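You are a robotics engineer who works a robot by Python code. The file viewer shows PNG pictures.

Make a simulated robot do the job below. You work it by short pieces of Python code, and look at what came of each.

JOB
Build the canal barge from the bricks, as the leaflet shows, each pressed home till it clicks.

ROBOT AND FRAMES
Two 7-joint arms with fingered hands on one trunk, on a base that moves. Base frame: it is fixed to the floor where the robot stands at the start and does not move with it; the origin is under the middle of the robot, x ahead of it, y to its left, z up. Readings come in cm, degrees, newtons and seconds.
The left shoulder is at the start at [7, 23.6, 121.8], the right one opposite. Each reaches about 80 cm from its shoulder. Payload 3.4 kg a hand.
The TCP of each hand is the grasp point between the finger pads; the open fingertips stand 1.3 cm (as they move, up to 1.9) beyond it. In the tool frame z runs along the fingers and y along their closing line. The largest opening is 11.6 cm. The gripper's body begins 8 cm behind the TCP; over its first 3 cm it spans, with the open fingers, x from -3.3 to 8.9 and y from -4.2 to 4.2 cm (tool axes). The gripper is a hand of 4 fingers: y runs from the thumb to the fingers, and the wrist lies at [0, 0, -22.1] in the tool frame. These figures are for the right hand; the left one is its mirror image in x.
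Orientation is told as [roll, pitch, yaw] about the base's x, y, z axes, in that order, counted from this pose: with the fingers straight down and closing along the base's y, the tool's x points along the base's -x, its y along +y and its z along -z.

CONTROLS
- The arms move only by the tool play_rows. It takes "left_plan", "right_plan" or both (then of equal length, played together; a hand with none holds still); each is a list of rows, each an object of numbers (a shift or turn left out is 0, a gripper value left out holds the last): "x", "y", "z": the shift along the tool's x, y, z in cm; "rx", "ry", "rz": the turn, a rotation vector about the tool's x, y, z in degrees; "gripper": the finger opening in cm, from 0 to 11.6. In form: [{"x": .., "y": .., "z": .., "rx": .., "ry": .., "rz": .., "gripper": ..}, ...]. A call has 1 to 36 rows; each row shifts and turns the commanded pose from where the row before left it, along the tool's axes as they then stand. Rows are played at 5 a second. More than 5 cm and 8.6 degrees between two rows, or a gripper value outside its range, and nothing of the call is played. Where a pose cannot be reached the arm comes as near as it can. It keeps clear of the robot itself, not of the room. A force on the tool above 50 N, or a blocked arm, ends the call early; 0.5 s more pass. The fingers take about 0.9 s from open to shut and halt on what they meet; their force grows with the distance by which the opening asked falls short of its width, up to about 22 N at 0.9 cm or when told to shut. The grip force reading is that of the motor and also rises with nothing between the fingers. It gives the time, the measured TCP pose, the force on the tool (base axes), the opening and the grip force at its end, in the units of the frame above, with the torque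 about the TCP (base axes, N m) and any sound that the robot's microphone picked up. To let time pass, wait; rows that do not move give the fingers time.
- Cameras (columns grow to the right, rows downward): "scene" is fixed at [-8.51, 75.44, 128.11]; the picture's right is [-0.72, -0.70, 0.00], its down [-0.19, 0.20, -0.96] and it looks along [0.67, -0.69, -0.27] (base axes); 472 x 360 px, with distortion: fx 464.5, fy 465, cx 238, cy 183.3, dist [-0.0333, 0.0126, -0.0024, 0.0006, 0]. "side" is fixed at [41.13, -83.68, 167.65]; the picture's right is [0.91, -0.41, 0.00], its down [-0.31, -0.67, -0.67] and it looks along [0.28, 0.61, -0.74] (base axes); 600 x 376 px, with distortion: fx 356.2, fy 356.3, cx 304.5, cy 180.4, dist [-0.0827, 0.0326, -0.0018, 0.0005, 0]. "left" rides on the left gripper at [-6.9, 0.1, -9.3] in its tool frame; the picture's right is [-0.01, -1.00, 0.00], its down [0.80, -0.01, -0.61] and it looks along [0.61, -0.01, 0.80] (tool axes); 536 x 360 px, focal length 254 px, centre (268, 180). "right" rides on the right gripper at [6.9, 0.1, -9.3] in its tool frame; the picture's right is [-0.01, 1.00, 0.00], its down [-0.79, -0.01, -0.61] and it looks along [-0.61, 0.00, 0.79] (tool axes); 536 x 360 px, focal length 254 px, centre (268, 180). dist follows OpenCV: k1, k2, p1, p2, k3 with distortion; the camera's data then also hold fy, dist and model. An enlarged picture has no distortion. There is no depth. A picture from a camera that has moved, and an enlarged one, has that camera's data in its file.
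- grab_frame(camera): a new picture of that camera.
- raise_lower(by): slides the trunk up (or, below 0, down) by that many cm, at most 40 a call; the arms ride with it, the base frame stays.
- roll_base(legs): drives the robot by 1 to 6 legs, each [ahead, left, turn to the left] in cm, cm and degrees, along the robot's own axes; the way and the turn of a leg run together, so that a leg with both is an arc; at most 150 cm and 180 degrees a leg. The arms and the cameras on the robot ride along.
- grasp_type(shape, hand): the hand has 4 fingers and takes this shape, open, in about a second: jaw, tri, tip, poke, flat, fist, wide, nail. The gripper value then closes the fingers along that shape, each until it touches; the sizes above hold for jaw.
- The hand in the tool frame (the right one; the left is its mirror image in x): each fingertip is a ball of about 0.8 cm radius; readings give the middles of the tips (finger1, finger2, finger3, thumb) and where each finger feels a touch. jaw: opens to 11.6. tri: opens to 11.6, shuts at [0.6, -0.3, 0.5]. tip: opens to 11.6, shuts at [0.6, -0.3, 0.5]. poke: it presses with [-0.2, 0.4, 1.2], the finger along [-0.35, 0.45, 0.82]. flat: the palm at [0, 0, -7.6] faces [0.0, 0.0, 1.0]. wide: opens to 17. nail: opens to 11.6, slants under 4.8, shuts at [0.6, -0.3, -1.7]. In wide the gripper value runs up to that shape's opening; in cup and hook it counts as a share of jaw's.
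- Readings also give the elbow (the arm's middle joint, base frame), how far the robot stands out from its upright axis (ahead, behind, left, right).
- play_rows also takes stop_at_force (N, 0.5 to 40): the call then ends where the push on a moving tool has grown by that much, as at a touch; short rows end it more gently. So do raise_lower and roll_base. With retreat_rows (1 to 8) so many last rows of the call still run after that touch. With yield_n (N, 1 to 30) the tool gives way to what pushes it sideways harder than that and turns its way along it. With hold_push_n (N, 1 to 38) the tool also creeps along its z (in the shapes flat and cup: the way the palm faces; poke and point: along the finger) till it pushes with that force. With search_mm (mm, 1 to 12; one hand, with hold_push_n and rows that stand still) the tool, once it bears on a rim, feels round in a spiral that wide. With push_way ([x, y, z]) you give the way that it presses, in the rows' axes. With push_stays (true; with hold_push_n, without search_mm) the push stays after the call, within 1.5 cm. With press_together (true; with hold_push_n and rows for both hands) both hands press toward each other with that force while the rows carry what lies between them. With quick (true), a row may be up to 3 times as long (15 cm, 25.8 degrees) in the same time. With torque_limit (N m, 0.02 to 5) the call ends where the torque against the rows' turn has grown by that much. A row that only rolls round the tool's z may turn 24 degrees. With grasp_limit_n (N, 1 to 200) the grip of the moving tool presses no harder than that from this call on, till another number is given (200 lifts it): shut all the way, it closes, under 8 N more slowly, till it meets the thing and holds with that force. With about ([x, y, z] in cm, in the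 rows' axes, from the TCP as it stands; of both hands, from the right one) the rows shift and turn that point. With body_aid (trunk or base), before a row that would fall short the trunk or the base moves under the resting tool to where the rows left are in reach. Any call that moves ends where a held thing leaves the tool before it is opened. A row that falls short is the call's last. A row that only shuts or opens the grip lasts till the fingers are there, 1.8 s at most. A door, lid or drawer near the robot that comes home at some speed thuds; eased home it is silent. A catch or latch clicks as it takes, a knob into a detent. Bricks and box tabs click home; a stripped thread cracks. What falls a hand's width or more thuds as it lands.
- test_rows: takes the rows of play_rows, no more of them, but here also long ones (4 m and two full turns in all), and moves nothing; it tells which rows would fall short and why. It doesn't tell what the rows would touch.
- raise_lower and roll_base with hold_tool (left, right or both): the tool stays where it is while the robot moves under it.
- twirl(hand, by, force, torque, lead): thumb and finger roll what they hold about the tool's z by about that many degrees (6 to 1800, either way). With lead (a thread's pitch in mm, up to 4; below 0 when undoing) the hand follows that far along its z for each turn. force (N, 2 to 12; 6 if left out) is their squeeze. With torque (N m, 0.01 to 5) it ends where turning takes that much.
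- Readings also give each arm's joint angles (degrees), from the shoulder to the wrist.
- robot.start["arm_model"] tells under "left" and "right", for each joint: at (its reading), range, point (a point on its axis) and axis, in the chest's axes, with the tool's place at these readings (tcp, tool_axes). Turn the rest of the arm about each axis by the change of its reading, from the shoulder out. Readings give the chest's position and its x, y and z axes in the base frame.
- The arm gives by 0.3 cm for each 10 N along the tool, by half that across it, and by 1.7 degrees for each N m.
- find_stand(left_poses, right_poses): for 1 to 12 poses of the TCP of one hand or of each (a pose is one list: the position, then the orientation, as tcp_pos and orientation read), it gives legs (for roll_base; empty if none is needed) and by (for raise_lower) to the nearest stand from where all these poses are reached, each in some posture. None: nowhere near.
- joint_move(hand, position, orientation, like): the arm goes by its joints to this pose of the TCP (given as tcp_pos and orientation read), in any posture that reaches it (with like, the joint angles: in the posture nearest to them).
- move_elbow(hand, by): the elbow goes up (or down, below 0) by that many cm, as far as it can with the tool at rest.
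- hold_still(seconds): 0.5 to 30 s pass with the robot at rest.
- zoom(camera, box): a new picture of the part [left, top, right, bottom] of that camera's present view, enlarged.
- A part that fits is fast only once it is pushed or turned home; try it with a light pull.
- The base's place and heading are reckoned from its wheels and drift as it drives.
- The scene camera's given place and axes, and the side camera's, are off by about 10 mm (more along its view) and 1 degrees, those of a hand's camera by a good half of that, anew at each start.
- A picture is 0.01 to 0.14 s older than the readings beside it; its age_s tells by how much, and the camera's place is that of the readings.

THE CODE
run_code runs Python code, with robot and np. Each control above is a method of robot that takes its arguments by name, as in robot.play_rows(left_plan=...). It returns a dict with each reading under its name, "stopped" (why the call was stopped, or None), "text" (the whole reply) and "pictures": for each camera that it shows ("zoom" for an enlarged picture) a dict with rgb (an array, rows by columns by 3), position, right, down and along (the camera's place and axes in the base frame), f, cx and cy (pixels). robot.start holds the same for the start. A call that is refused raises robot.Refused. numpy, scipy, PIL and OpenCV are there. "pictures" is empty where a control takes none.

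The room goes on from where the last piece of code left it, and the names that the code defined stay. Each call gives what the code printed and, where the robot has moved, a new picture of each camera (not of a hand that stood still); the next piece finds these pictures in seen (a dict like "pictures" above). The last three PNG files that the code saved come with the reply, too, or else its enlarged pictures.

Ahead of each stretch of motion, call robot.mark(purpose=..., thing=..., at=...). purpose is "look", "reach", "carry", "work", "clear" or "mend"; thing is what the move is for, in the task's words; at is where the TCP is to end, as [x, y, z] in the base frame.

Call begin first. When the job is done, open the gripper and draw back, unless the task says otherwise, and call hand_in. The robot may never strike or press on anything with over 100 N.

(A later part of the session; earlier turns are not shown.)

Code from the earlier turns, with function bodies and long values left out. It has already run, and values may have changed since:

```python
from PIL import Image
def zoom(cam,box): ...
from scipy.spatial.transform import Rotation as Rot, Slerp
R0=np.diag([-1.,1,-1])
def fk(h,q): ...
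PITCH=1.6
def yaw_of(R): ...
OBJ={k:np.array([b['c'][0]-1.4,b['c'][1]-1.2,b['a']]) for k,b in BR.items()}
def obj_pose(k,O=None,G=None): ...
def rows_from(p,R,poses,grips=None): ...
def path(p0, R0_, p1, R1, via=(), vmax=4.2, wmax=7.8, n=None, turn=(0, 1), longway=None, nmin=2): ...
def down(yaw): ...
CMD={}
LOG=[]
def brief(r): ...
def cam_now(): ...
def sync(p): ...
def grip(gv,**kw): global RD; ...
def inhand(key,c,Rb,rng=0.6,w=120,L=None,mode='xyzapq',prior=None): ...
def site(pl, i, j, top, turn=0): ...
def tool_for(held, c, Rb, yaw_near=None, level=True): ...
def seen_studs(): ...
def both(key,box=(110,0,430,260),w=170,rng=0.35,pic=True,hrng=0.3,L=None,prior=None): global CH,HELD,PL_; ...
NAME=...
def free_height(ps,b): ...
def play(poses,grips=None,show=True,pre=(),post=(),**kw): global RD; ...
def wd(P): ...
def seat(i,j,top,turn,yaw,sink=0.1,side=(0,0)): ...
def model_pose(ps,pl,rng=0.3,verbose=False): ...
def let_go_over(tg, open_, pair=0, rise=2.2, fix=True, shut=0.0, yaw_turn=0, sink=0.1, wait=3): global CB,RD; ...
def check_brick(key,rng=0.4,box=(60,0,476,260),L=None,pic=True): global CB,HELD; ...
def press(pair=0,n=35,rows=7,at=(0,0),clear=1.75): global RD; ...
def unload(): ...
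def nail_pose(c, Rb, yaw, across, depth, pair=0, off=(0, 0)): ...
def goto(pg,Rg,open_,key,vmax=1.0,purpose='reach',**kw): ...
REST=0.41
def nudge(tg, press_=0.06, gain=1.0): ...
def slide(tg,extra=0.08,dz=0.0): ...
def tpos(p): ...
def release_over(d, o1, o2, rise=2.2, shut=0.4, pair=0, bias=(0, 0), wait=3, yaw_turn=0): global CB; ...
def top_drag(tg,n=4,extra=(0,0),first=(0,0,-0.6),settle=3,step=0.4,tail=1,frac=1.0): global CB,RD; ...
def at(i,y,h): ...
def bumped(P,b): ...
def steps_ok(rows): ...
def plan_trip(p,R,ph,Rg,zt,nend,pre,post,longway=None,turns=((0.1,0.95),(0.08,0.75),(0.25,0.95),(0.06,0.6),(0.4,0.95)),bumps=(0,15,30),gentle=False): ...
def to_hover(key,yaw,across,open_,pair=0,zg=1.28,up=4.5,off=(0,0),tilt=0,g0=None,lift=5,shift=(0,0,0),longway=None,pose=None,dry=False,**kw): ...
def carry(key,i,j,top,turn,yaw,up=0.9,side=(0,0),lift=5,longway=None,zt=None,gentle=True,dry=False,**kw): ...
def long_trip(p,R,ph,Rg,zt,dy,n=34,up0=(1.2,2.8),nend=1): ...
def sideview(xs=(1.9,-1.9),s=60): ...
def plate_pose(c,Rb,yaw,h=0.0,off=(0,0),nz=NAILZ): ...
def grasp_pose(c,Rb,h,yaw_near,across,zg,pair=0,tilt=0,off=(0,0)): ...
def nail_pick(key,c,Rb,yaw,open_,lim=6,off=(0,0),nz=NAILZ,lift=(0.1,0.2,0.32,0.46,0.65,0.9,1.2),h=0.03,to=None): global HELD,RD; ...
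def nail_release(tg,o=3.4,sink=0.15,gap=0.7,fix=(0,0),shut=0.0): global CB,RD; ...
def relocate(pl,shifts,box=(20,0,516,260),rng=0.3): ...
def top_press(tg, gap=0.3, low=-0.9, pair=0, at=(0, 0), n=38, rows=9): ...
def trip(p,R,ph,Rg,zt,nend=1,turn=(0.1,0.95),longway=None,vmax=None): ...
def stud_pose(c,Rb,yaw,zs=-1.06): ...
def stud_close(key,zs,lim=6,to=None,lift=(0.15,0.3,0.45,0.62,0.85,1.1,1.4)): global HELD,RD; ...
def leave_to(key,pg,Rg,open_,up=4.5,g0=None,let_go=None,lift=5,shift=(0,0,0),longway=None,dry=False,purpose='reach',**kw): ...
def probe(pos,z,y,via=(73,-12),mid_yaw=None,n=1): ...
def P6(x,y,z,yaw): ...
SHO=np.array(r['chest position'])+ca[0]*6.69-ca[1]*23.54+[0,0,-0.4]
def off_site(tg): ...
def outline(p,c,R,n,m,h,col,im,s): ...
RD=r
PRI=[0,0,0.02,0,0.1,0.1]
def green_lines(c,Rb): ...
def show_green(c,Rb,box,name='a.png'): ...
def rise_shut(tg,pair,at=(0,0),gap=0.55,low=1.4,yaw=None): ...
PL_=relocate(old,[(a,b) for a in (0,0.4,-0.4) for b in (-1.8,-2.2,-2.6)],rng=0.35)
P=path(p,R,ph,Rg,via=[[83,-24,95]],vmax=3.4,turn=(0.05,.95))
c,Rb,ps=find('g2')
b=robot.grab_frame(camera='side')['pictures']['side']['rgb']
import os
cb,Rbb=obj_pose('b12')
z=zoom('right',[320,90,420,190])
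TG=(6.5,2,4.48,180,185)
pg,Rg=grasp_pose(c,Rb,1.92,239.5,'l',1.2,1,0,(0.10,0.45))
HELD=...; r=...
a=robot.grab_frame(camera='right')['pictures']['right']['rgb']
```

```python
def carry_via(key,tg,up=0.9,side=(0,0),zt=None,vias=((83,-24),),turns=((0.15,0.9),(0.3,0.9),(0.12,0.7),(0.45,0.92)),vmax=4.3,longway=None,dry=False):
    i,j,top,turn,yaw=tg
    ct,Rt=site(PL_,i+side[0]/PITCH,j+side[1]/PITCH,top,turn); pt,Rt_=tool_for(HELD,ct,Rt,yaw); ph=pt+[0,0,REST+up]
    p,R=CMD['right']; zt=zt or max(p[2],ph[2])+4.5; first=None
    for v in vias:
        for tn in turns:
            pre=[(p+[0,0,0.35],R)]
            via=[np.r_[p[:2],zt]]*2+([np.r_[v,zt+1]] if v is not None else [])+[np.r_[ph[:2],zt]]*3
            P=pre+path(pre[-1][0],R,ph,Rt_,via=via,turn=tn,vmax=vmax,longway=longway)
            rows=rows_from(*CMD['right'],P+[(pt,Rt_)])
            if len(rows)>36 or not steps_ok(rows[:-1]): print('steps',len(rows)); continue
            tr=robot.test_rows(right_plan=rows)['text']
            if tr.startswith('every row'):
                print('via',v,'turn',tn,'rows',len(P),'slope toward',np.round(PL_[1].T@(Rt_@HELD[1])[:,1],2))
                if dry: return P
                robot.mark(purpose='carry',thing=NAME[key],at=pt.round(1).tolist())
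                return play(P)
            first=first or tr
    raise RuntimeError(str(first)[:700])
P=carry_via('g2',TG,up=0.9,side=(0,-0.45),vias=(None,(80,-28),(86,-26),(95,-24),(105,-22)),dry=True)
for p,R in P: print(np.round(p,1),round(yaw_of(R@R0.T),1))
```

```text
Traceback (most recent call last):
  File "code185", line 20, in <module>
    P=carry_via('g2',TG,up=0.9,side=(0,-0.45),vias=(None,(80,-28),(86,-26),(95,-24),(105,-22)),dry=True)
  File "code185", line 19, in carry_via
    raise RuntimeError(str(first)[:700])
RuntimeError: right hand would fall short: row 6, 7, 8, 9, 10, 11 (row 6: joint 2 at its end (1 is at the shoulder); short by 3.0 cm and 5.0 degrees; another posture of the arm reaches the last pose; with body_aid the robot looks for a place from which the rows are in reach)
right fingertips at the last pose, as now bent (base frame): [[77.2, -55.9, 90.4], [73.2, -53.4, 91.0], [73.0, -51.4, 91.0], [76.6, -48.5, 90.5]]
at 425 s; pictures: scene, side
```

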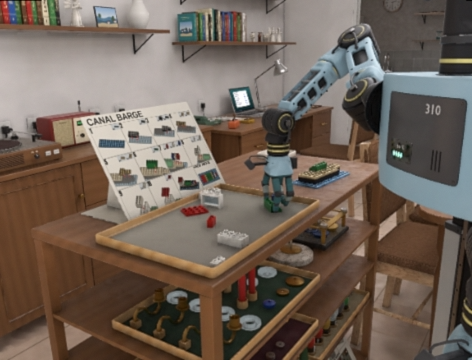

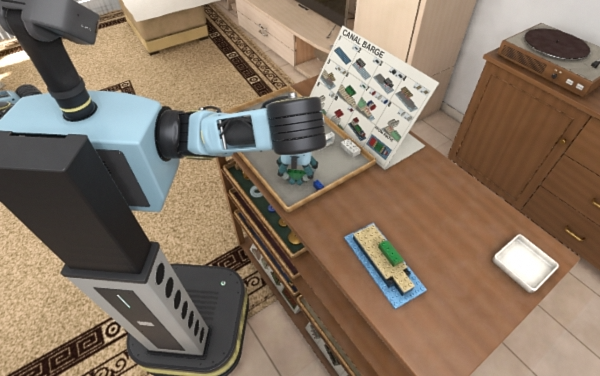

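```python
def carry_via(key,tg,up=0.9,side=(0,0),zt=None,z0=4.0,vias=((83,-24),),turns=((0.15,0.9),(0.3,0.9),(0.12,0.7),(0.45,0.92)),vmax=4.3,longway=None,dry=False,nend=2):
    i,j,top,turn,yaw=tg
    ct,Rt=site(PL_,i+side[0]/PITCH,j+side[1]/PITCH,top,turn); pt,Rt_=tool_for(HELD,ct,Rt,yaw); ph=pt+[0,0,REST+up]
    p,R=CMD['right']; zt=zt or max(p[2],ph[2])+4.0; first=None
    for v in vias:
        for tn in turns:
            pre=[(p+[0,0,0.35],R),(p+[0,0,1.2],R)]
            via=[p+[0,0,z0+1.2]]+([np.r_[v,(zt+p[2]+z0+1.2)/2]] if v is not None else [])+[np.r_[ph[:2],zt]]*nend
            P=pre+path(pre[-1][0],R,ph,Rt_,via=via,turn=tn,vmax=vmax,longway=longway)
            rows=rows_from(*CMD['right'],P+[(pt,Rt_)])
            if len(rows)>36 or not steps_ok(rows[:-1]): print('steps',len(rows)); continue
            tr=robot.test_rows(right_plan=rows)['text']
            if tr.startswith('every row'):
                print('via',v,'turn',tn,'rows',len(P),'slope toward',np.round(PL_[1].T@(Rt_@HELD[1])[:,1],2))
                if dry: return P
                robot.mark(purpose='carry',thing=NAME[key],at=pt.round(1).tolist())
                return play(P)
            first=tr
    raise RuntimeError(str(first)[:700])
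P=carry_via('g2',TG,up=0.9,side=(0,-0.45),z0=6,vias=((80,-24),(84,-20),(90,-20),(98,-18)),dry=True)
for p,R in P: print(np.round(p,1),round(yaw_of(R@R0.T),1))
Image.fromarray(seen['side']['rgb']).save('a.png')
```

```text
Traceback (most recent call last):
  File "code186", line 20, in <module>
    P=carry_via('g2',TG,up=0.9,side=(0,-0.45),z0=6,vias=((80,-24),(84,-20),(90,-20),(98,-18)),dry=True)
  File "code186", line 19, in carry_via
    raise RuntimeError(str(first)[:700])
RuntimeError: right hand would fall short: row 17, 18, 19, 20, 21, 24 (row 17: joint 2, 6 at its end (1 is at the shoulder); short by 1.8 cm and 5.0 degrees; another posture of the arm reaches the last pose; with body_aid the robot looks for a place from which the rows are in reach)
right fingertips at the last pose, as now bent (base frame): [[77.2, -55.9, 90.4], [73.2, -53.4, 91.0], [73.0, -51.4, 91.0], [76.6, -48.5, 90.5]]
at 425 s; pictures: scene, side
```

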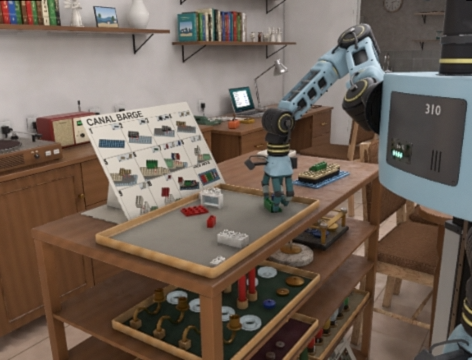

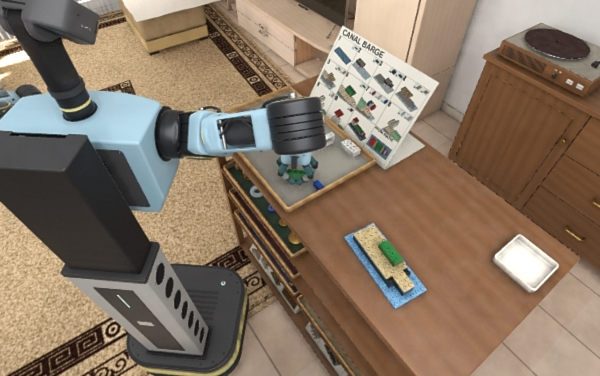

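```python
for r in LOG[-75:]:
    print(round(r['time_s'],1),r['right_tcp_pos'],r['right_orientation'],r['right_joint angles'],r.get('right_elbow'))
am=robot.start['arm_model']['right']
for j in am['joints'] if 'joints' in am else am: print(j)
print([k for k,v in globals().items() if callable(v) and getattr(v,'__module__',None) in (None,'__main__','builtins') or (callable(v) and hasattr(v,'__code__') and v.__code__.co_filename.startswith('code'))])
Image.fromarray(seen['side']['rgb']).save('a.png')
```

```text
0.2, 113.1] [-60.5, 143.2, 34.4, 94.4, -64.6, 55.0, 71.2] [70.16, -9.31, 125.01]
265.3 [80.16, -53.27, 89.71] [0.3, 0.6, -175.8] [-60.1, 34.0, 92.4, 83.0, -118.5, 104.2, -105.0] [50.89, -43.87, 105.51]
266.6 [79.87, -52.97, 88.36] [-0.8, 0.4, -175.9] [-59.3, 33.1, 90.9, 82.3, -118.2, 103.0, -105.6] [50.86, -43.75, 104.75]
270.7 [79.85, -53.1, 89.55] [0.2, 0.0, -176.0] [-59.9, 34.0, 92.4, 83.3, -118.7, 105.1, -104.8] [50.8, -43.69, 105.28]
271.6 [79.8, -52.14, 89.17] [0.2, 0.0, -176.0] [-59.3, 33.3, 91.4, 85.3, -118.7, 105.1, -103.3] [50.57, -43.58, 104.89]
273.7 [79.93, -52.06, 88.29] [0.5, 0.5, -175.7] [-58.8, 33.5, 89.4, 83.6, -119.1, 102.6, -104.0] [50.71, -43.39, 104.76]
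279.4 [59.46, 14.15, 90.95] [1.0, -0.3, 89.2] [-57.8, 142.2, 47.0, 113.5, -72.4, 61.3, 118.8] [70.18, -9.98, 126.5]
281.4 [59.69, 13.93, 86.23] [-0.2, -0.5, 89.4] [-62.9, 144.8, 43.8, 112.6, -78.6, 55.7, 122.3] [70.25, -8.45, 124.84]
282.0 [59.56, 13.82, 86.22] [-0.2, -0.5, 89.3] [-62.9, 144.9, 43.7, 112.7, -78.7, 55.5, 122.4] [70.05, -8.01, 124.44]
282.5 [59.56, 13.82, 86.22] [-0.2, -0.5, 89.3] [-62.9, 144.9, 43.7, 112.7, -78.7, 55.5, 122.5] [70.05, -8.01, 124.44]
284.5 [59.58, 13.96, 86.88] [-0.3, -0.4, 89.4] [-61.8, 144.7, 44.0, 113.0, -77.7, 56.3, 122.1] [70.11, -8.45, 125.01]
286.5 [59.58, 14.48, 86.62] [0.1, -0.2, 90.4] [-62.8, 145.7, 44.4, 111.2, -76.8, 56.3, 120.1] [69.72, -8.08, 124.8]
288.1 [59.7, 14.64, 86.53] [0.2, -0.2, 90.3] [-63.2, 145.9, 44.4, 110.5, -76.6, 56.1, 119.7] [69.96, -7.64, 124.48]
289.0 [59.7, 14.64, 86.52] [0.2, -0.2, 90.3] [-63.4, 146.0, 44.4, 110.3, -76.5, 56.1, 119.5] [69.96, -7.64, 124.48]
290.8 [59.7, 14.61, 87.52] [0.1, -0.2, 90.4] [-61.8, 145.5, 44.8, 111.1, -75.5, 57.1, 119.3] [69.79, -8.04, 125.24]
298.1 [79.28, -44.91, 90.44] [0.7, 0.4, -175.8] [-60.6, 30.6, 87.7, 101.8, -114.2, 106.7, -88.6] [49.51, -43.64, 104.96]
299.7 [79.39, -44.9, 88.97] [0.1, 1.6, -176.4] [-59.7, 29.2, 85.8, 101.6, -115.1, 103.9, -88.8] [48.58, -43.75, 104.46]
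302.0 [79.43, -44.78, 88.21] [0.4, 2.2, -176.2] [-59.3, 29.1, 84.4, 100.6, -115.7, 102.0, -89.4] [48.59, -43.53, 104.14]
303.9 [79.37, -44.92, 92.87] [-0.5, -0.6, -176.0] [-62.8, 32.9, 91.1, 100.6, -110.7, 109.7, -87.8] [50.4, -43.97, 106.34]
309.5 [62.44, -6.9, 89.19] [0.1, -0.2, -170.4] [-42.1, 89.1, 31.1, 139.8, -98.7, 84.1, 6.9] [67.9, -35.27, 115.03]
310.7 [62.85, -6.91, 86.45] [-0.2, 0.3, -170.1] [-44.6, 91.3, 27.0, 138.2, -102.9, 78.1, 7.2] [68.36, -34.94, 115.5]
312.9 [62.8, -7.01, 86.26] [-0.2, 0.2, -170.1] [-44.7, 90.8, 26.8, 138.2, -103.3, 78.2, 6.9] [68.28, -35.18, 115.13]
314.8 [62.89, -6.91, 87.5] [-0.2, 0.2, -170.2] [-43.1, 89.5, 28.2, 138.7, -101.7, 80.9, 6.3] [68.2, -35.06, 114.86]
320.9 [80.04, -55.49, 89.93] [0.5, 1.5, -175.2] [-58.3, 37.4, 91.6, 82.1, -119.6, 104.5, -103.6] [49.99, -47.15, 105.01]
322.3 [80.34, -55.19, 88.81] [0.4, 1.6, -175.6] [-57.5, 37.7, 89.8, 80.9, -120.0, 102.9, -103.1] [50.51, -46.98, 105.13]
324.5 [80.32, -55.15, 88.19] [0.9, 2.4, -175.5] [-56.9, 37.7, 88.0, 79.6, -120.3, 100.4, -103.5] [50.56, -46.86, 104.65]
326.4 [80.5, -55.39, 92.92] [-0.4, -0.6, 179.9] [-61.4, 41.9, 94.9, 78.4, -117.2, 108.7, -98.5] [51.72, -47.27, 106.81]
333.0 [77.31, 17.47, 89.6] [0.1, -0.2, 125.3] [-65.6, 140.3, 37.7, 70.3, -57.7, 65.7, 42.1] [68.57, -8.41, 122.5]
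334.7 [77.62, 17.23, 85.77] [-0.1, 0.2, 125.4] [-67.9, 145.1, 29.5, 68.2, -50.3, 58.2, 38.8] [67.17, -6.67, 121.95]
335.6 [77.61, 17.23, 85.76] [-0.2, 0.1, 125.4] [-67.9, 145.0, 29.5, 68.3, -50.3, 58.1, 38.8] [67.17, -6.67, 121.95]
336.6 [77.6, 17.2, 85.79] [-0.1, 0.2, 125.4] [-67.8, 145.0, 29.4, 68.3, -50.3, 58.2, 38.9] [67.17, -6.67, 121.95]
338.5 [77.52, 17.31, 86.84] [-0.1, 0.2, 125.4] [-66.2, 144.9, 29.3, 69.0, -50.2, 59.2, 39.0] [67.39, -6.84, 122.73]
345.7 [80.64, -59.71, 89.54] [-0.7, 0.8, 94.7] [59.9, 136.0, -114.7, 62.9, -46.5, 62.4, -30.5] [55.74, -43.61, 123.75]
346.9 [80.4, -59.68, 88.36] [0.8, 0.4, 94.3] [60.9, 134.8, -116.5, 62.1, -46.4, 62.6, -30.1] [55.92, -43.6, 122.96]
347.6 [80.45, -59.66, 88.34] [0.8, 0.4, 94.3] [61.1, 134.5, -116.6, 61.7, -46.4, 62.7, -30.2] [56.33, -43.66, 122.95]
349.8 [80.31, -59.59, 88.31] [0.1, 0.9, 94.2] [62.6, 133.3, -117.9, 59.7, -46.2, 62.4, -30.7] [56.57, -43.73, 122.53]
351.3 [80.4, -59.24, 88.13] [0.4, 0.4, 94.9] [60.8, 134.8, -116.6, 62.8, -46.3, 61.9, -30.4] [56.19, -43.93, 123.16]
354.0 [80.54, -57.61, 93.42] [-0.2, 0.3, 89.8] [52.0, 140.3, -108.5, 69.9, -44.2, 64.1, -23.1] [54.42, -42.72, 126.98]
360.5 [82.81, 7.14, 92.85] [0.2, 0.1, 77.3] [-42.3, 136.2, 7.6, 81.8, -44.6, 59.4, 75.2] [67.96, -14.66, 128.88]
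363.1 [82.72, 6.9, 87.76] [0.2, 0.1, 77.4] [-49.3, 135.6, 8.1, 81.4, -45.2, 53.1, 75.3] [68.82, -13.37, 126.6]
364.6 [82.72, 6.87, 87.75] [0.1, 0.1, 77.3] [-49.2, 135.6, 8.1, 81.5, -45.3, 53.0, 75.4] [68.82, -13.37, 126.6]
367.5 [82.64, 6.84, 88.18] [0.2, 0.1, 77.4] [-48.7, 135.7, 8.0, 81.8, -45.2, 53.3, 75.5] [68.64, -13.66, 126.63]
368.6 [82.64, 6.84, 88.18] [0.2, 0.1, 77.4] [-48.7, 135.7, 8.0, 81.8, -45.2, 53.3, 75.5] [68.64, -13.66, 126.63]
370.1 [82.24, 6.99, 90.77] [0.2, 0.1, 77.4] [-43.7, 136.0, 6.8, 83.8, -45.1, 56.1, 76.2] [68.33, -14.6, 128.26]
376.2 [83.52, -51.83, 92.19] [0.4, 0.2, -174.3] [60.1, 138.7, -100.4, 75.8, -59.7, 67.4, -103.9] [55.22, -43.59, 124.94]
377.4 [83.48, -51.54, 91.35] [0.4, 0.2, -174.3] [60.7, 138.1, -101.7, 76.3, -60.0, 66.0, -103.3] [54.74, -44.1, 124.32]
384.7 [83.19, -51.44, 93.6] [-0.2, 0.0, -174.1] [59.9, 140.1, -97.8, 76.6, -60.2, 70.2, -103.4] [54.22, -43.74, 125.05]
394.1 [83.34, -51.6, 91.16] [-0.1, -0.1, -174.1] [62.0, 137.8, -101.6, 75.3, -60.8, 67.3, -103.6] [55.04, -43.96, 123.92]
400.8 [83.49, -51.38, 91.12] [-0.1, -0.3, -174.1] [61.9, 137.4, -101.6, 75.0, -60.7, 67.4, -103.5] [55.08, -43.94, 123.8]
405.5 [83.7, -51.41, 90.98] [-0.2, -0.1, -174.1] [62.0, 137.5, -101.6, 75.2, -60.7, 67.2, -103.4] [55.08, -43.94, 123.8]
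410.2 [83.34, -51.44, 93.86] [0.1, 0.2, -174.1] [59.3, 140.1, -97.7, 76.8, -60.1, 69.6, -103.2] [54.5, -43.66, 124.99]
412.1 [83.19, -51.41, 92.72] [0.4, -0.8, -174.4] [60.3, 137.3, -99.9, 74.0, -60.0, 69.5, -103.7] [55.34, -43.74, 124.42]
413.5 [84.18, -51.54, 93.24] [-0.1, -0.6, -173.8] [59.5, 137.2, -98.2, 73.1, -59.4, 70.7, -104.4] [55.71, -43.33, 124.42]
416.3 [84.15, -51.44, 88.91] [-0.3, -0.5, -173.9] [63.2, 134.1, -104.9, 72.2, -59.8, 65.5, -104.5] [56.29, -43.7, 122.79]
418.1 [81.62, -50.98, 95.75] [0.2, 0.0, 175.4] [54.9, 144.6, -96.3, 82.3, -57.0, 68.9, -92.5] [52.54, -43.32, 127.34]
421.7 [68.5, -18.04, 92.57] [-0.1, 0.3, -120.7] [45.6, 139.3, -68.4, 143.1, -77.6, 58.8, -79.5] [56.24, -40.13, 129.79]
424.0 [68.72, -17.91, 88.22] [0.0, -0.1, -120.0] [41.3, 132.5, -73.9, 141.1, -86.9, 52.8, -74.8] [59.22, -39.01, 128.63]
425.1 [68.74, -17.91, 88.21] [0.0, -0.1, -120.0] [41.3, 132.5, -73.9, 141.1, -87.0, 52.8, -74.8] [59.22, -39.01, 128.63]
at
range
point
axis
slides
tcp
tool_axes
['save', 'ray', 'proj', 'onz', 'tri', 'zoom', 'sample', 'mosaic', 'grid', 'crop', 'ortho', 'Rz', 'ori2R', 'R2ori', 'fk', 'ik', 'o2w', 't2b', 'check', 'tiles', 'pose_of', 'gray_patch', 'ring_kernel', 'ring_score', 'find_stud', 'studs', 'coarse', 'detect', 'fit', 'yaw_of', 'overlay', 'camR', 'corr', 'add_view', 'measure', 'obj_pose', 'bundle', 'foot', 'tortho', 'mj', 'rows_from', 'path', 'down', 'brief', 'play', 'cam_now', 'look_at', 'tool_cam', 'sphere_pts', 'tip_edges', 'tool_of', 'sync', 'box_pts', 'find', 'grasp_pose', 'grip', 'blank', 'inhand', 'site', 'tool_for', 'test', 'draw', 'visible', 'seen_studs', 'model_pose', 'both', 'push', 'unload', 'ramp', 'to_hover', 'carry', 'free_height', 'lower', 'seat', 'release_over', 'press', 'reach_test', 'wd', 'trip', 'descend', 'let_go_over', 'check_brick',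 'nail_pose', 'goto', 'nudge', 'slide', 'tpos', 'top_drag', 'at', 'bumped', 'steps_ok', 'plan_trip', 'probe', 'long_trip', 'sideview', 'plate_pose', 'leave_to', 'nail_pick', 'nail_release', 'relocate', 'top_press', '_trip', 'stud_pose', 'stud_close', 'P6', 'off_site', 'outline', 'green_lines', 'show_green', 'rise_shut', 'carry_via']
at 425 s; pictures: a.png
```

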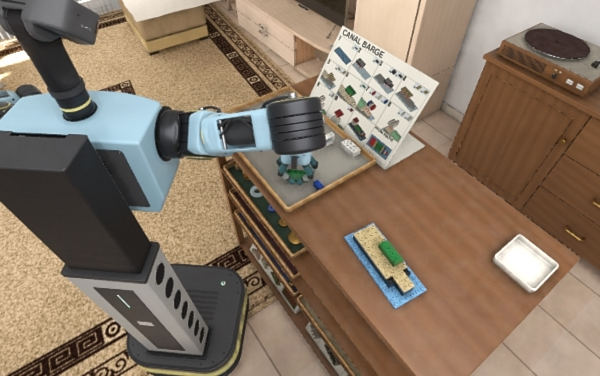

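```python
print(am)
print(RD['text'])
Image.fromarray(seen['side']['rgb']).save('a.png')
```

```text
{'at': [-14.68, 129.23, 28.53, 117.28, -52.18, 80.6, 129.25], 'range': [[-66.0, 170.0], [-23.0, 147.0], [-147.0, 147.0], [2.0, 144.0], [-164.0, 164.0], [-115.0, 115.0], [-172.0, 172.0]], 'point': [[6.69, -16.85, -0.43], [6.69, -23.54, -0.43], [7.99, -29.89, 4.6], [13.73, -43.85, 16.72], [22.81, -39.37, 16.92], [38.62, -26.51, 13.65], [38.65, -26.5, 8.15]], 'axis': [[0.0, -1.0, 0.0006], [-0.968, 0.0001, 0.2509], [0.1587, -0.7743, 0.6126], [-0.2915, 0.556, 0.7784], [0.7657, 0.6234, -0.1586], [-0.6317, 0.7752, -0.0026], [0.0054, 0.0011, -1.0]], 'slides': [False, False, False, False, False, False, False], 'tcp': [38.74, -26.48, -8.49], 'tool_axes': [[-1.0, 0.0012, -0.0054], [0.0012, 1.0, 0.0011], [0.0054, 0.0011, -1.0]]}
time_s: 425.1
left_tcp_pos: [2.41, 25.55, 85.8]
left_orientation: [0.0, 0.0, 62.8]
left_contact_force: [0.2, -0.1, 0.5]
left_mean force: [-0.1, -0.13, 0.13]
left_wrist_torque: [0.04, 0.0, 0.04]
left_finger_gap: 11.59
left_grip_force: 0.1
left_shape: jaw
left_fingertips: [[-1.87, 6.57, 0.52], [1.86, 6.68, 0.46], [1.89, -6.7, 0.47], [-1.89, -6.58, 0.45]]
left_joint angles: [71.8, 100.9, -93.1, 137.4, -102.9, 73.5, -51.8]
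left_elbow: [-22.97, 12.41, 116.55]
right_tcp_pos: [68.74, -17.91, 88.21]
right_orientation: [0.0, -0.1, -120.0]
right_contact_force: [-0.4, -0.2, -0.9]
right_mean force: [0.09, -0.38, 0.05]
right_wrist_torque: [-0.01, 0.0, 0.04]
right_finger_gap: 4.59
right_grip_force: 6.2
right_shape: jaw
right_fingertips: [[2.01, 3.82, 0.56], [-1.92, 1.03, -0.08], [-1.9, -1.04, -0.07], [1.87, -3.59, 0.34]]
right_touch: [[1.91, 3.28, 0.53], -, -, [1.84, -3.02, 0.38]]
right_joint angles: [41.3, 132.5, -73.9, 141.1, -87.0, 52.8, -74.8]
right_elbow: [59.22, -39.01, 128.63]
right joints allow a turn about the tool's z of: [250.0, -90.0]
trunk travel left (down, up): [-66.4, 27.6]
robot x, y, heading: [20.08, -15.2, 62.9]
stands out: [37.8, 26.5, 56.4, 53.4]
chest position: [20.74, -16.59, 116.11]
chest axes: [[0.4571, 0.8894, 0.0081], [-0.8894, 0.457, 0.0089], [0.0042, -0.0113, 0.9999]]
at 425 s; pictures: a.png
```

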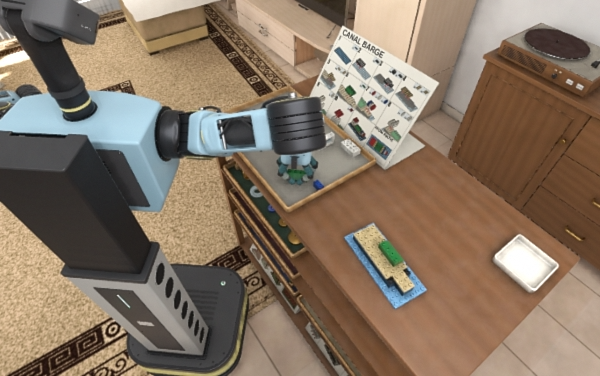

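```python
from scipy.optimize import least_squares
CHP=np.array(RD['chest position']); CHA=np.array(RD['chest axes']).T
def to_chest(p,R,dz=0): return CHA.T@(np.array(p)-CHP-[0,0,dz]),CHA.T@R
def selfmotion(p,R,q0,dz=0,step=4,n=90,show=True):
    pc,Rc=to_chest(p,R,dz); lo,hi=np.array(am['range']).T
    def err(q):
        pp,RR,_=fk('right',q); return np.r_[pp-pc,Rot.from_matrix(RR@Rc.T).as_rotvec()*20]
    def J(q): e0=err(q); return np.array([(err(q+1e-3*np.eye(7)[k])-e0)/1e-3 for k in range(7)]).T
    def fix(q):
        for _ in range(30):
            e=err(q)
            if np.linalg.norm(e)<1e-3: break
            d=-np.linalg.pinv(J(q))@e; q=q+d*min(1,15/np.abs(d).max())
        return q
    q=fix(np.array(q0,float)); out=[]; v0=None
    for k in range(n):
        v=np.linalg.svd(J(q))[2][-1]
        if v0 is None: v=v*np.sign(-v[0])
        elif v@v0<0: v=-v
        v0=v; el=CHA@fk('right',q)[2][3]+CHP+[0,0,dz]; mg=np.minimum(q-lo,hi-q); out.append((q.copy(),el,mg.min(),mg.argmin()+1))
        if show and k%3==0: print(np.round(q),np.round(el,1),'margin',round(mg.min(),1),'j',mg.argmin()+1)
        q=fix(q+step*v)
    return out
p,R=CMD['right']; o=selfmotion(p,R,RD['right_joint angles'],n=60)
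print('mid'); o=selfmotion([80,-32,95],down(200),RD['right_joint angles'],n=75)
Image.fromarray(seen['side']['rgb']).save('a.png')
```

```text
[ 42. 133. -73. 141. -86.  54. -75.] [ 59.5 -40.8 128.2] margin 3.0 j 4
[ 33. 135. -68. 141. -83.  48. -76.] [ 59.7 -39.  130.4] margin 3.0 j 4
[ 25. 138. -64. 141. -79.  42. -77.] [ 59.9 -36.8 132.5] margin 3.0 j 4
[ 17. 141. -61. 141. -74.  36. -79.] [ 59.9 -34.4 134.4] margin 3.0 j 4
[ 10. 144. -58. 141. -68.  31. -83.] [ 59.9 -31.9 135.9] margin 3.0 j 4
[  4. 147. -56. 141. -61.  26. -88.] [ 59.8 -29.4 137.1] margin -0.0 j 2
[ -0. 150. -54. 141. -54.  22. -94.] [ 59.6 -27.2 137.9] margin -2.8 j 2
[  -4.  152.  -54.  141.  -45.   19. -101.] [ 59.5 -25.4 138.4] margin -5.2 j 2
[  -7.  154.  -53.  141.  -37.   17. -108.] [ 59.3 -23.9 138.7] margin -7.2 j 2
[ -10.  156.  -53.  141.  -28.   16. -116.] [ 59.2 -22.7 138.9] margin -8.9 j 2
[ -12.  157.  -52.  141.  -20.   15. -124.] [ 59.1 -21.5 139. ] margin -10.4 j 2
[ -14.  159.  -52.  141.  -11.   14. -131.] [ 58.9 -20.5 139.1] margin -11.7 j 2
[ -15.  160.  -52.  141.   -2.   14. -139.] [ 58.8 -19.5 139.1] margin -13.0 j 2
[ -17.  161.  -52.  141.    6.   14. -147.] [ 58.6 -18.6 139.1] margin -14.3 j 2
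[ -19.  163.  -52.  141.   15.   14. -155.] [ 58.5 -17.6 139. ] margin -15.7 j 2
[ -21.  164.  -52.  141.   24.   15. -163.] [ 58.3 -16.5 138.9] margin -17.1 j 2
[ -23.  166.  -52.  141.   32.   16. -171.] [ 58.1 -15.3 138.8] margin -18.7 j 2
[ -25.  168.  -52.  141.   41.   18. -179.] [ 57.8 -14.  138.5] margin -20.6 j 2
[ -28.  170.  -52.  141.   50.   20. -186.] [ 57.5 -12.3 138.1] margin -22.8 j 2
[ -32.  173.  -53.  141.   58.   24. -192.] [ 57.1 -10.4 137.5] margin -25.6 j 2
mid
[ 45. 144. -79. 113. -62.  62. -82.] [ 54.5 -42.5 130.2] margin 2.6 j 2
[ 37. 146. -78. 113. -55.  57. -86.] [ 55.  -40.6 132.4] margin 1.4 j 2
[ 30. 147. -78. 113. -48.  52. -90.] [ 55.5 -38.5 134.2] margin 0.1 j 2
[ 23. 148. -78. 113. -41.  49. -95.] [ 56.1 -36.3 135.6] margin -1.2 j 2
[  16.  149.  -77.  113.  -33.   45. -101.] [ 56.7 -34.1 136.7] margin -2.4 j 2
[  10.  151.  -77.  113.  -25.   43. -107.] [ 57.3 -32.  137.5] margin -3.6 j 2
[   5.  152.  -78.  113.  -17.   41. -113.] [ 58.  -29.9 138.1] margin -4.7 j 2
[  -1.  153.  -78.  113.   -9.   40. -120.] [ 58.6 -27.8 138.4] margin -5.7 j 2
[  -6.  154.  -78.  113.   -0.   40. -127.] [ 59.2 -25.8 138.5] margin -6.7 j 2
[ -11.  155.  -79.  113.    8.   40. -133.] [ 59.8 -23.7 138.4] margin -7.6 j 2
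[ -16.  156.  -79.  113.   17.   41. -140.] [ 60.4 -21.7 138.1] margin -8.5 j 2
[ -22.  156.  -80.  113.   25.   43. -146.] [ 61.1 -19.6 137.6] margin -9.4 j 2
[ -27.  157.  -81.  113.   33.   45. -152.] [ 61.8 -17.4 136.8] margin -10.3 j 2
[ -34.  158.  -82.  113.   41.   49. -158.] [ 62.5 -15.3 135.6] margin -11.2 j 2
[ -40.  159.  -83.  113.   49.   52. -163.] [ 63.2 -13.1 134.1] margin -12.0 j 2
[ -47.  160.  -84.  113.   56.   57. -168.] [ 63.9 -11.  132.2] margin -12.7 j 2
[ -54.  160.  -86.  113.   62.   63. -171.] [ 64.6  -9.  130. ] margin -13.3 j 2
[ -62.  161.  -87.  113.   69.   69. -174.] [ 65.2  -7.3 127.3] margin -13.8 j 2
[ -70.  161.  -89.  113.   75.   75. -177.] [ 65.8  -6.  124.3] margin -14.0 j 2
[ -78.  161.  -91.  113.   80.   82. -178.] [ 66.2  -5.1 121.1] margin -14.1 j 2
[ -86.  161.  -92.  113.   86.   88. -179.] [ 66.5  -4.7 117.8] margin -19.5 j 1
[ -94.  160.  -94.  113.   91.   95. -179.] [ 66.6  -4.8 114.4] margin -27.6 j 1
[-102.  160.  -96.  113.   96.  102. -179.] [ 66.6  -5.3 111. ] margin -35.6 j 1
[-110.  159.  -97.  113.  102.  109. -178.] [ 66.4  -6.3 107.8] margin -43.5 j 1
[-117.  158.  -98.  113.  108.  115. -176.] [ 66.1  -7.8 104.9] margin -51.4 j 1
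at 425 s; pictures: a.png
```

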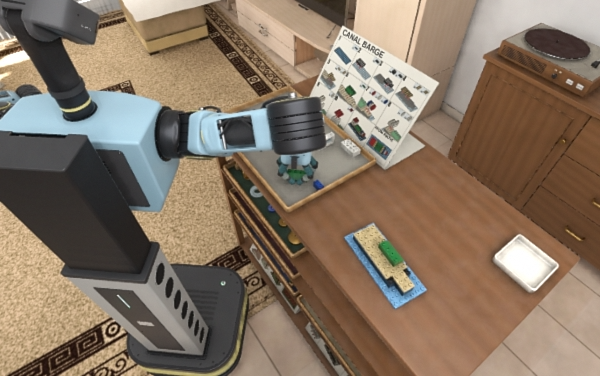

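```python
def best_margin(p,R,q0,dz=0):
    o=selfmotion(p,R,q0,dz=dz,n=110,show=False)
    k=int(np.argmax([x[2] for x in o])); ok=[x for x in o if x[2]>1]
    return o[k],len(ok)
qa=[100,137,-110,90,-70,90,-104]; qb=[-20,34,92,83,-118,104,-105]
cases=[('g2',[75.1,-52.4,91.3],185),('g2 up',[75.1,-52.4,95],185),('bow',[79.2,-60,92],-86),('bow',[79.2,-57,95],94),('stern',[76,-44.3,93.5],185),('stern up',[76,-44.3,97],185),('stern up',[77.8,-44.3,97],94)]
for dz in (0,6,12):
    for nm,p,y in cases:
        res=[]
        for q0 in (qa,qb):
            q0=np.array(q0,float); q0[6]+= (185-y if y>0 else 185-(y+360))
            (q,el,mg,jn),nok=best_margin(p,down(y),q0,dz); res.append(f'{np.round(q).astype(int).tolist()} m{mg:.0f} j{jn} n{nok}')
        print(dz,nm,y,' | '.join(res))
Image.fromarray(seen['side']['rgb']).save('a.png')
```

```text
0 g2 185 [-3, 134, -114, 94, 27, 46, -159] m13 j2 n26 | [-62, 23, 99, 94, -116, 110, -102] m4 j1 n4
0 g2 up 185 [-8, 138, -114, 95, 31, 52, -161] m9 j2 n19 | [-64, 25, 104, 95, -114, 115, -101] m0 j6 n0
0 bow -86 [87, 145, -93, 65, -86, 86, -202] m-30 j7 n0 | [-90, 35, 89, 65, -90, 88, -201] m-29 j7 n0
0 bow 94 [-35, 117, -117, 74, 61, 74, -80] m30 j3 n52 | [-64, 36, 107, 74, -122, 112, -21] m2 j1 n2
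0 stern 185 [-31, 143, -100, 108, 49, 52, -167] m4 j2 n13 | [-63, 25, 96, 108, -110, 113, -85] m2 j6 n1
0 stern up 185 [-40, 145, -103, 107, 54, 62, -170] m2 j2 n2 | [-67, 27, 101, 107, -106, 116, -83] m-1 j6 n0
0 stern up 94 [-58, 141, -101, 103, 68, 74, -83] m6 j2 n14 | [-67, 31, 100, 103, -107, 115, 7] m-1 j1 n0
6 g2 185 [10, 129, -117, 92, 17, 37, -153] m18 j2 n37 | [-54, 20, 93, 92, -125, 105, -106] m10 j6 n9
6 g2 up 185 [2, 132, -115, 94, 24, 42, -157] m15 j2 n30 | [-59, 22, 97, 94, -120, 109, -103] m6 j6 n6
6 bow -86 [93, 144, -102, 63, -88, 80, -202] m-30 j7 n0 | [-86, 36, 79, 63, -89, 80, -202] m-30 j7 n0
6 bow 94 [-31, 113, -112, 73, 59, 64, -79] m34 j2 n61 | [-57, 33, 100, 73, -126, 107, -23] m8 j6 n7
6 stern 185 [-18, 136, -97, 106, 39, 38, -160] m11 j2 n39 | [-58, 21, 87, 106, -117, 107, -88] m8 j1 n7
6 stern up 185 [-26, 140, -98, 107, 46, 46, -164] m7 j2 n25 | [-62, 23, 92, 107, -112, 109, -86] m4 j1 n4
6 stern up 94 [-55, 137, -92, 103, 69, 63, -83] m10 j2 n43 | [-60, 27, 92, 104, -115, 111, 4] m4 j6 n4
12 g2 185 [23, 122, -123, 88, 11, 31, -148] m24 j7 n44 | [-49, 18, 88, 88, -131, 99, -109] m16 j6 n11
12 g2 up 185 [15, 126, -119, 91, 14, 35, -150] m21 j2 n40 | [-53, 19, 91, 91, -126, 102, -106] m13 j6 n10
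12 bow -86 [100, 142, -110, 57, -90, 73, -204] m-32 j7 n0 | [-79, 38, 70, 57, -91, 74, -204] m-32 j7 n0
12 bow 94 [-28, 106, -108, 70, 57, 57, -78] m38 j1 n67 | [-51, 32, 95, 70, -131, 100, -25] m15 j6 n9
12 stern 185 [-5, 127, -99, 103, 27, 27, -152] m20 j2 n52 | [-51, 18, 81, 103, -126, 102, -92] m13 j6 n11
12 stern up 185 [-13, 132, -97, 105, 35, 33, -157] m15 j2 n46 | [-55, 20, 85, 105, -121, 105, -90] m10 j6 n10
12 stern up 94 [-33, 130, -90, 101, 53, 42, -76] m17 j2 n61 | [-55, 24, 84, 101, -121, 104, 1] m11 j6 n11
at 425 s; pictures: a.png
```

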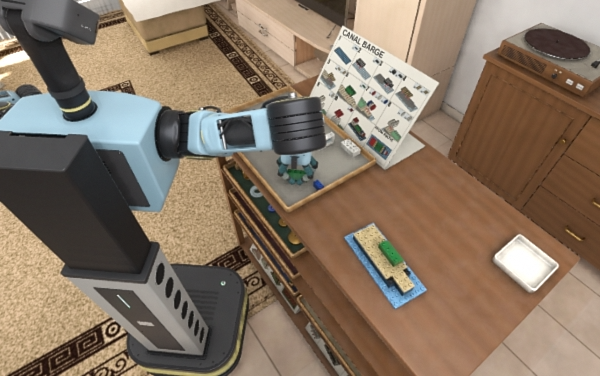

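```python
qc=[-10,140,0,100,-60,60,60]
cases=[('b12',[73.7,-21,87.7],104),('b12',[73.7,-23,87.7],194),('w12',[54,16,87.7],104),('w12',[54,16,87.7],194),('w12 up',[54,16,92],104),('r12',[72,3,87.7],124),('r12',[72,3,87.7],214),('w1',[60.8,6.8,87.7],191),('w1',[60.8,6.8,87.7],101),('w2',[88.3,-12.3,87.7],190),('win',[83.6,-7.2,89],106),('win',[83.6,-7.2,89],196),('r34',[83.3,-0.6,86.5],71),('r34',[83.3,-0.6,86.5],251)]
for dz in (0,6,10):
    for nm,p,y in cases:
        q0=np.array(qc,float); q0[6]+=(100-y)
        o=selfmotion(p,down(y),q0,dz=dz,n=130,show=False); ok=[x for x in o if x[2]>1]; k=int(np.argmax([x[2] for x in o])); q,el,mg,jn=o[k]
        print(dz,nm,y,np.round(q).astype(int).tolist(),f'm{mg:.0f} j{jn} n{len(ok)}')
Image.fromarray(seen['side']['rgb']).save('a.png')
```

```text
0 b12 104 [24, 137, -69, 130, -71, 41, 43] m10 j2 n13
0 b12 194 [27, 138, -73, 130, -70, 41, -51] m9 j2 n13
0 w12 104 [-65, 147, 48, 107, -75, 60, 110] m0 j2 n0
0 w12 194 [-65, 147, 49, 107, -75, 60, 20] m0 j2 n0
0 w12 up 104 [-61, 144, 53, 108, -72, 66, 109] m3 j2 n4
0 r12 124 [-35, 117, 13, 112, -77, 60, 59] m30 j2 n23
0 r12 214 [-35, 117, 13, 112, -77, 60, -31] m30 j2 n23
0 w1 191 [-48, 128, 30, 122, -80, 58, 16] m18 j1 n18
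0 w1 101 [-48, 128, 30, 122, -80, 58, 106] m18 j1 n18
0 w2 190 [-3, 113, -32, 90, -63, 58, -51] m34 j2 n25
0 win 106 [-10, 119, -23, 100, -63, 56, 45] m28 j2 n18
0 win 196 [-10, 119, -23, 100, -63, 56, -45] m28 j2 n18
0 r34 71 [-37, 116, 6, 92, -67, 58, 87] m29 j1 n19
0 r34 251 [-37, 116, 6, 92, -67, 58, -93] m29 j1 n19
6 b12 104 [11, 128, -68, 126, -79, 30, 51] m18 j4 n40
6 b12 194 [15, 129, -73, 126, -78, 29, -43] m18 j4 n44
6 w12 104 [-70, 152, 42, 104, -77, 51, 112] m-5 j2 n0
6 w12 194 [-70, 152, 42, 104, -77, 51, 22] m-5 j2 n0
6 w12 up 104 [-67, 147, 48, 106, -77, 59, 111] m-1 j1 n0
6 r12 124 [-46, 127, 9, 109, -74, 45, 59] m20 j1 n17
6 r12 214 [-46, 127, 9, 109, -74, 45, -31] m20 j1 n17
6 w1 191 [-55, 137, 23, 119, -83, 44, 19] m10 j2 n11
6 w1 101 [-55, 137, 23, 119, -83, 44, 109] m10 j2 n11
6 w2 190 [-14, 106, -25, 86, -68, 54, -49] m41 j2 n31
6 win 106 [-23, 114, -16, 97, -68, 50, 47] m33 j2 n23
6 win 196 [-23, 114, -16, 97, -68, 50, -43] m33 j2 n23
6 r34 71 [-51, 121, 7, 88, -61, 47, 84] m15 j1 n11
6 r34 251 [-51, 121, 7, 88, -61, 47, -96] m15 j1 n11
10 b12 104 [-1, 122, -63, 122, -84, 23, 58] m22 j4 n59
10 b12 194 [3, 123, -69, 122, -83, 21, -37] m22 j4 n57
10 w12 104 [-74, 155, 39, 100, -79, 46, 113] m-8 j2 n0
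10 w12 194 [-74, 155, 39, 100, -79, 46, 23] m-8 j2 n0
10 w12 up 104 [-69, 152, 42, 104, -77, 51, 112] m-5 j2 n0
10 r12 124 [-54, 136, 6, 105, -67, 33, 57] m11 j2 n12
10 r12 214 [-54, 136, 6, 105, -67, 33, -33] m11 j2 n12
10 w1 191 [-62, 142, 22, 115, -85, 37, 22] m4 j1 n4
10 w1 101 [-62, 142, 22, 115, -85, 37, 112] m4 j1 n4
10 w2 190 [-26, 98, -12, 83, -77, 55, -48] m40 j1 n37
10 win 106 [-35, 110, -7, 93, -72, 47, 48] m31 j1 n27
10 win 196 [-35, 110, -7, 93, -72, 47, -42] m31 j1 n27
10 r34 71 [-62, 122, 12, 83, -60, 42, 83] m4 j1 n4
10 r34 251 [-62, 122, 12, 83, -60, 42, -97] m4 j1 n4
at 425 s; pictures: a.png
```

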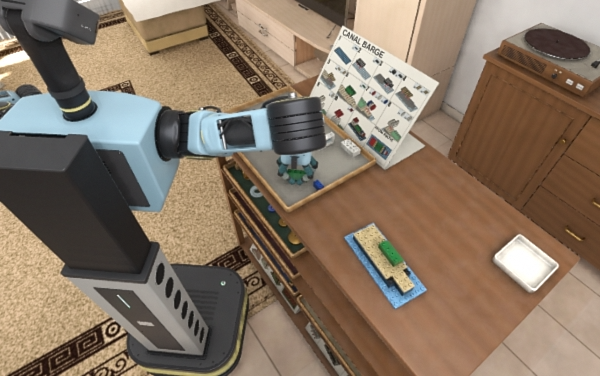

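```python
ct,Rt=site(PL_,*TG[:4]); pt,Rt_=tool_for(HELD,ct,Rt,TG[4])
robot.mark(purpose='carry',thing=NAME['g2'],at=pt.round(1).tolist())
r=robot.raise_lower(by=7); RD=r; LOG.append(r); brief(r); SHO=SHO+[0,0,7]
t,R=sync(cam_now()); HELD,ps=inhand('g2',t+R@HELD[0],R@HELD[1],prior=PRI)
def go_over(key,tg,up=0.9,side=(0,0),zt=None,vias=(None,(82,-26),(88,-24),(96,-22)),turns=((0.05,0.9),(0.25,0.9),(0.05,0.65),(0.45,0.92)),vmax=4.3,longway=None,dry=False,nend=2):
    i,j,top,turn,yaw=tg
    ct,Rt=site(PL_,i+side[0]/PITCH,j+side[1]/PITCH,top,turn); pt,Rt_=tool_for(HELD,ct,Rt,yaw); ph=pt+[0,0,REST+up]
    p,R=CMD['right']; zt=zt or max(p[2],ph[2]+4.5); first=None
    for v in vias:
        for tn in turns:
            via=([np.r_[v,zt]] if v is not None else [])+[np.r_[ph[:2],zt]]*nend
            P=path(p,R,ph,Rt_,via=via,turn=tn,vmax=vmax,longway=longway)
            rows=rows_from(*CMD['right'],P+[(pt,Rt_)])
            if len(rows)>36 or not steps_ok(rows[:-1]): print('steps',len(rows)); continue
            tr=robot.test_rows(right_plan=rows)['text']
            if tr.startswith('every row'):
                print('via',v,'turn',tn,'rows',len(P),'local y toward',np.round(PL_[1].T@(Rt_@HELD[1])[:,1],2))
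                if dry: return P
                robot.mark(purpose='carry',thing=NAME[key],at=pt.round(1).tolist())
                return play(P)
            first=tr
    raise RuntimeError(str(first)[:700])
P=go_over('g2',TG,up=0.9,side=(0,-0.45),dry=True)
for p,R in P: print(np.round(p,1),round(yaw_of(R@R0.T),1))
Image.fromarray(zoom('right',[70,0,470,269])['rgb']).save('a.png')
```

```text
time_s: 426.7 | right_tcp_pos: [68.86, -17.86, 95.25] | right_orientation: [0.0, -0.1, -120.0] | right_contact_force: [-0.1, 0.0, -0.5] | right_wrist_torque: [-0.01, -0.03, -0.03] | right_finger_gap: 5.32 | right_grip_force: 1.0 | right_fingertips: [[1.85, 3.88, 0.5], [-2.0, 2.91, 0.44], [-1.97, -2.88, 0.38], [1.87, -3.59, 0.34]] | right_touch: [[1.88, 3.25, 0.5], -, -, [1.84, -2.97, 0.51]] | right_joint angles: [42.0, 132.4, -74.0, 141.1, -87.0, 53.4, -74.7]
held: studs 4 res 0.0066 in tool [ 2.29  0.12 -0.57] lean [ -0.05  -0.1  149.97] world [ 70.05 -15.96  95.64]
via (82, -26) turn (0.05, 0.9) rows 13 local y toward [ 0. -1. -0.]
[ 69.3 -18.2  95.1] -120.3
[ 70.8 -19.4  95.3] -122.3
[ 72.8 -21.7  95.6] -126.8
[ 74.6 -25.3  95.9] -133.2
[ 75.7 -29.1  96.1] -139.8
[ 76.4 -33.1  96.3] -146.5
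[ 76.6 -37.1  96.4] -153.1
[ 76.5 -41.1  96.4] -159.7
[ 76.1 -45.1  96.2] -166.4
[ 75.6 -49.1  95.8] -171.7
[ 75.  -51.8  94.6] -174.5
[ 74.9 -52.3  92.8] -175.1
[ 74.9 -52.3  92.2] -175.1
at 427 s; pictures: scene, right, left, side, a.png
```

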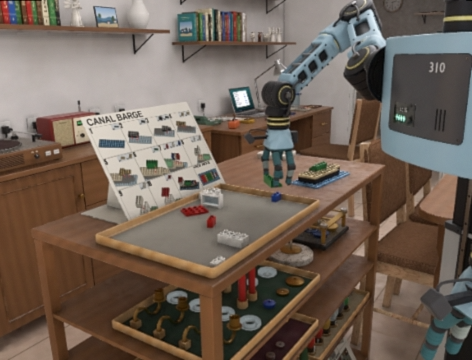

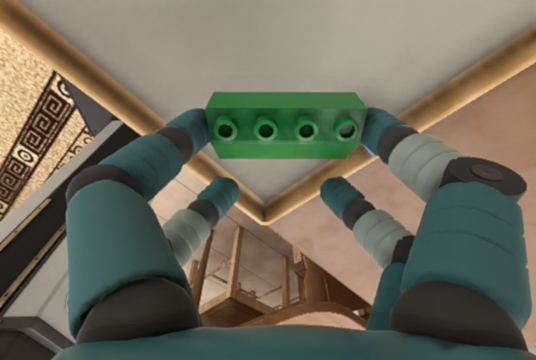

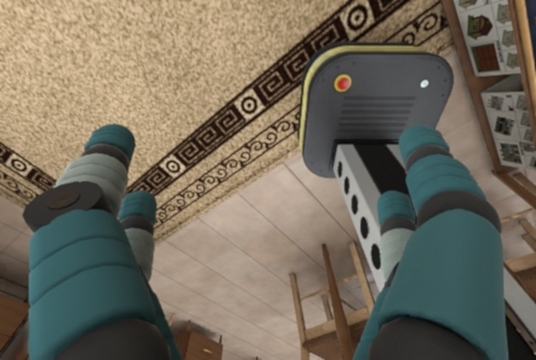

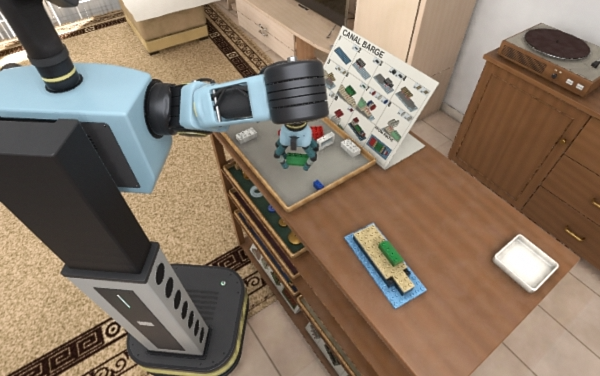

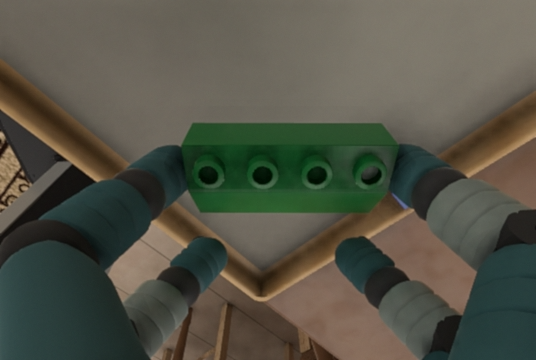

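```python
r=go_over('g2',TG,up=0.9,side=(0,-0.55))
both('g2',box=(40,0,496,250),prior=PRI)
```

```text
via (82, -26) turn (0.05, 0.9) rows 13 local y toward [ 0. -1. -0.]
time_s: 430.9 | right_tcp_pos: [74.97, -52.37, 92.38] | right_orientation: [0.3, 0.1, -175.0] | right_contact_force: [-0.6, -0.1, -0.9] | right_wrist_torque: [0.06, 0.0, -0.02] | right_finger_gap: 5.47 | right_grip_force: 3.0 | right_fingertips: [[1.85, 3.88, 0.5], [-1.87, 3.11, 0.49], [-1.8, -3.1, 0.41], [1.87, -3.68, 0.52]] | right_touch: [[1.89, 3.31, 0.44], -, -, [1.94, -3.12, 0.48]] | right_joint angles: [42.3, 140.8, -117.8, 93.2, -36.4, 40.0, -116.1] | right joints allow a turn about the tool's z of: [350.0, -60.0]
   reading - command [ 0.15 -0.1   0.18] [-0.12 -0.19  0.14]
model: studs 30 res 0.0066 moved [-0.07  0.15 -0.12] lean [  0.12  -0.1  -85.2 ]
held: studs 4 res 0.0031 in tool [ 2.3   0.07 -0.55] lean [-0.24  0.25 94.62] world [ 77.22 -52.23  92.81]
brick at i,j,top 6.630896781492316 1.7607410919124808 5.953 turn [179.81   0.15  -0.12]
at 431 s; pictures: scene, right, side, a.png
```

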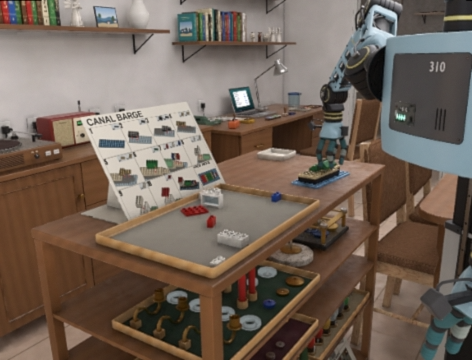

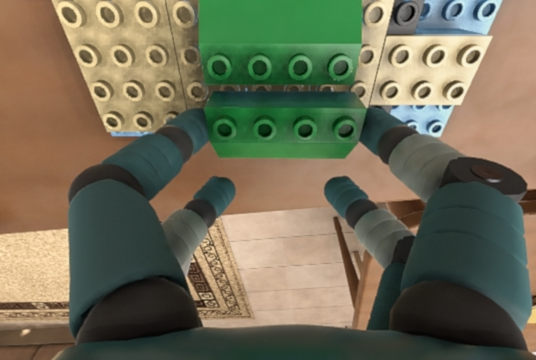

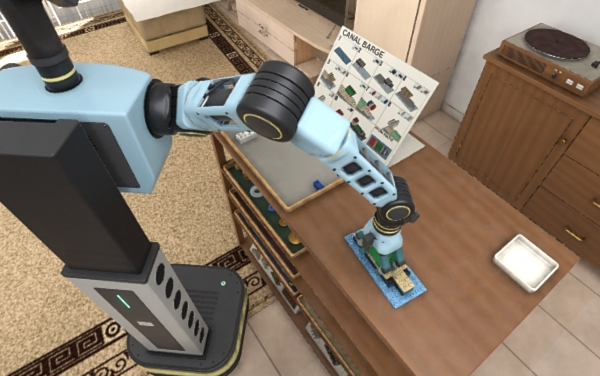

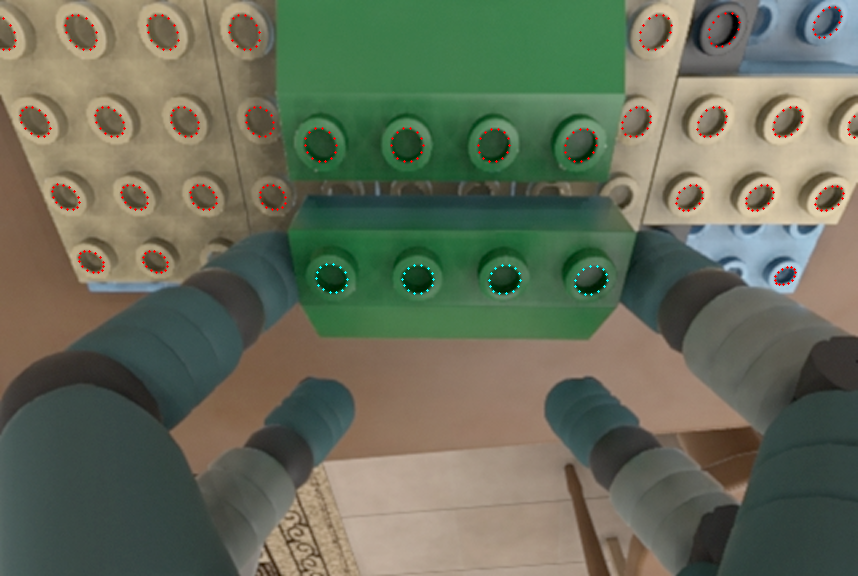

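```python
robot.mark(purpose='carry',thing=NAME['g2'],at=pt.round(1).tolist())
r=seat(*TG,sink=0.08,side=(0,-0.03))
both('g2',box=(40,0,496,250),prior=PRI); print('off',off_site(TG))
```

```text
time_s: 432.6 | right_tcp_pos: [75.16, -51.92, 91.18] | right_orientation: [0.3, 0.2, -175.0] | right_contact_force: [-0.1, -0.6, 2.3] | right_wrist_torque: [0.03, -0.02, -0.02] | right_finger_gap: 5.23 | right_grip_force: 1.3 | right_fingertips: [[1.85, 3.88, 0.5], [-1.95, 2.78, 0.36], [-1.88, -2.79, 0.4], [1.95, -3.67, 0.5]] | right_touch: [[2.03, 3.29, 0.57], -, -, [1.91, -3.07, 0.46]] | right_joint angles: [43.1, 139.0, -118.8, 92.7, -36.6, 38.6, -115.4] | right joints allow a turn about the tool's z of: [350.0, -70.0]
   reading - command [-0.1   0.2   0.14] [-0.1  -0.22 -0.12]
model: studs 26 res 0.0076 moved [ 0.02 -0.02  0.13] lean [  0.16  -0.09 -85.23]
held: studs 4 res 0.001 in tool [ 2.3   0.09 -0.62] lean [-0.33  0.24 94.75] world [ 77.48 -51.92  91.86]
brick at i,j,top 6.437560085300179 1.9240885531089025 4.876 turn [179.98   0.15  -0.17]
off [-0.1  -0.12  0.4 ]
at 433 s; pictures: scene, right, side, a.png
```

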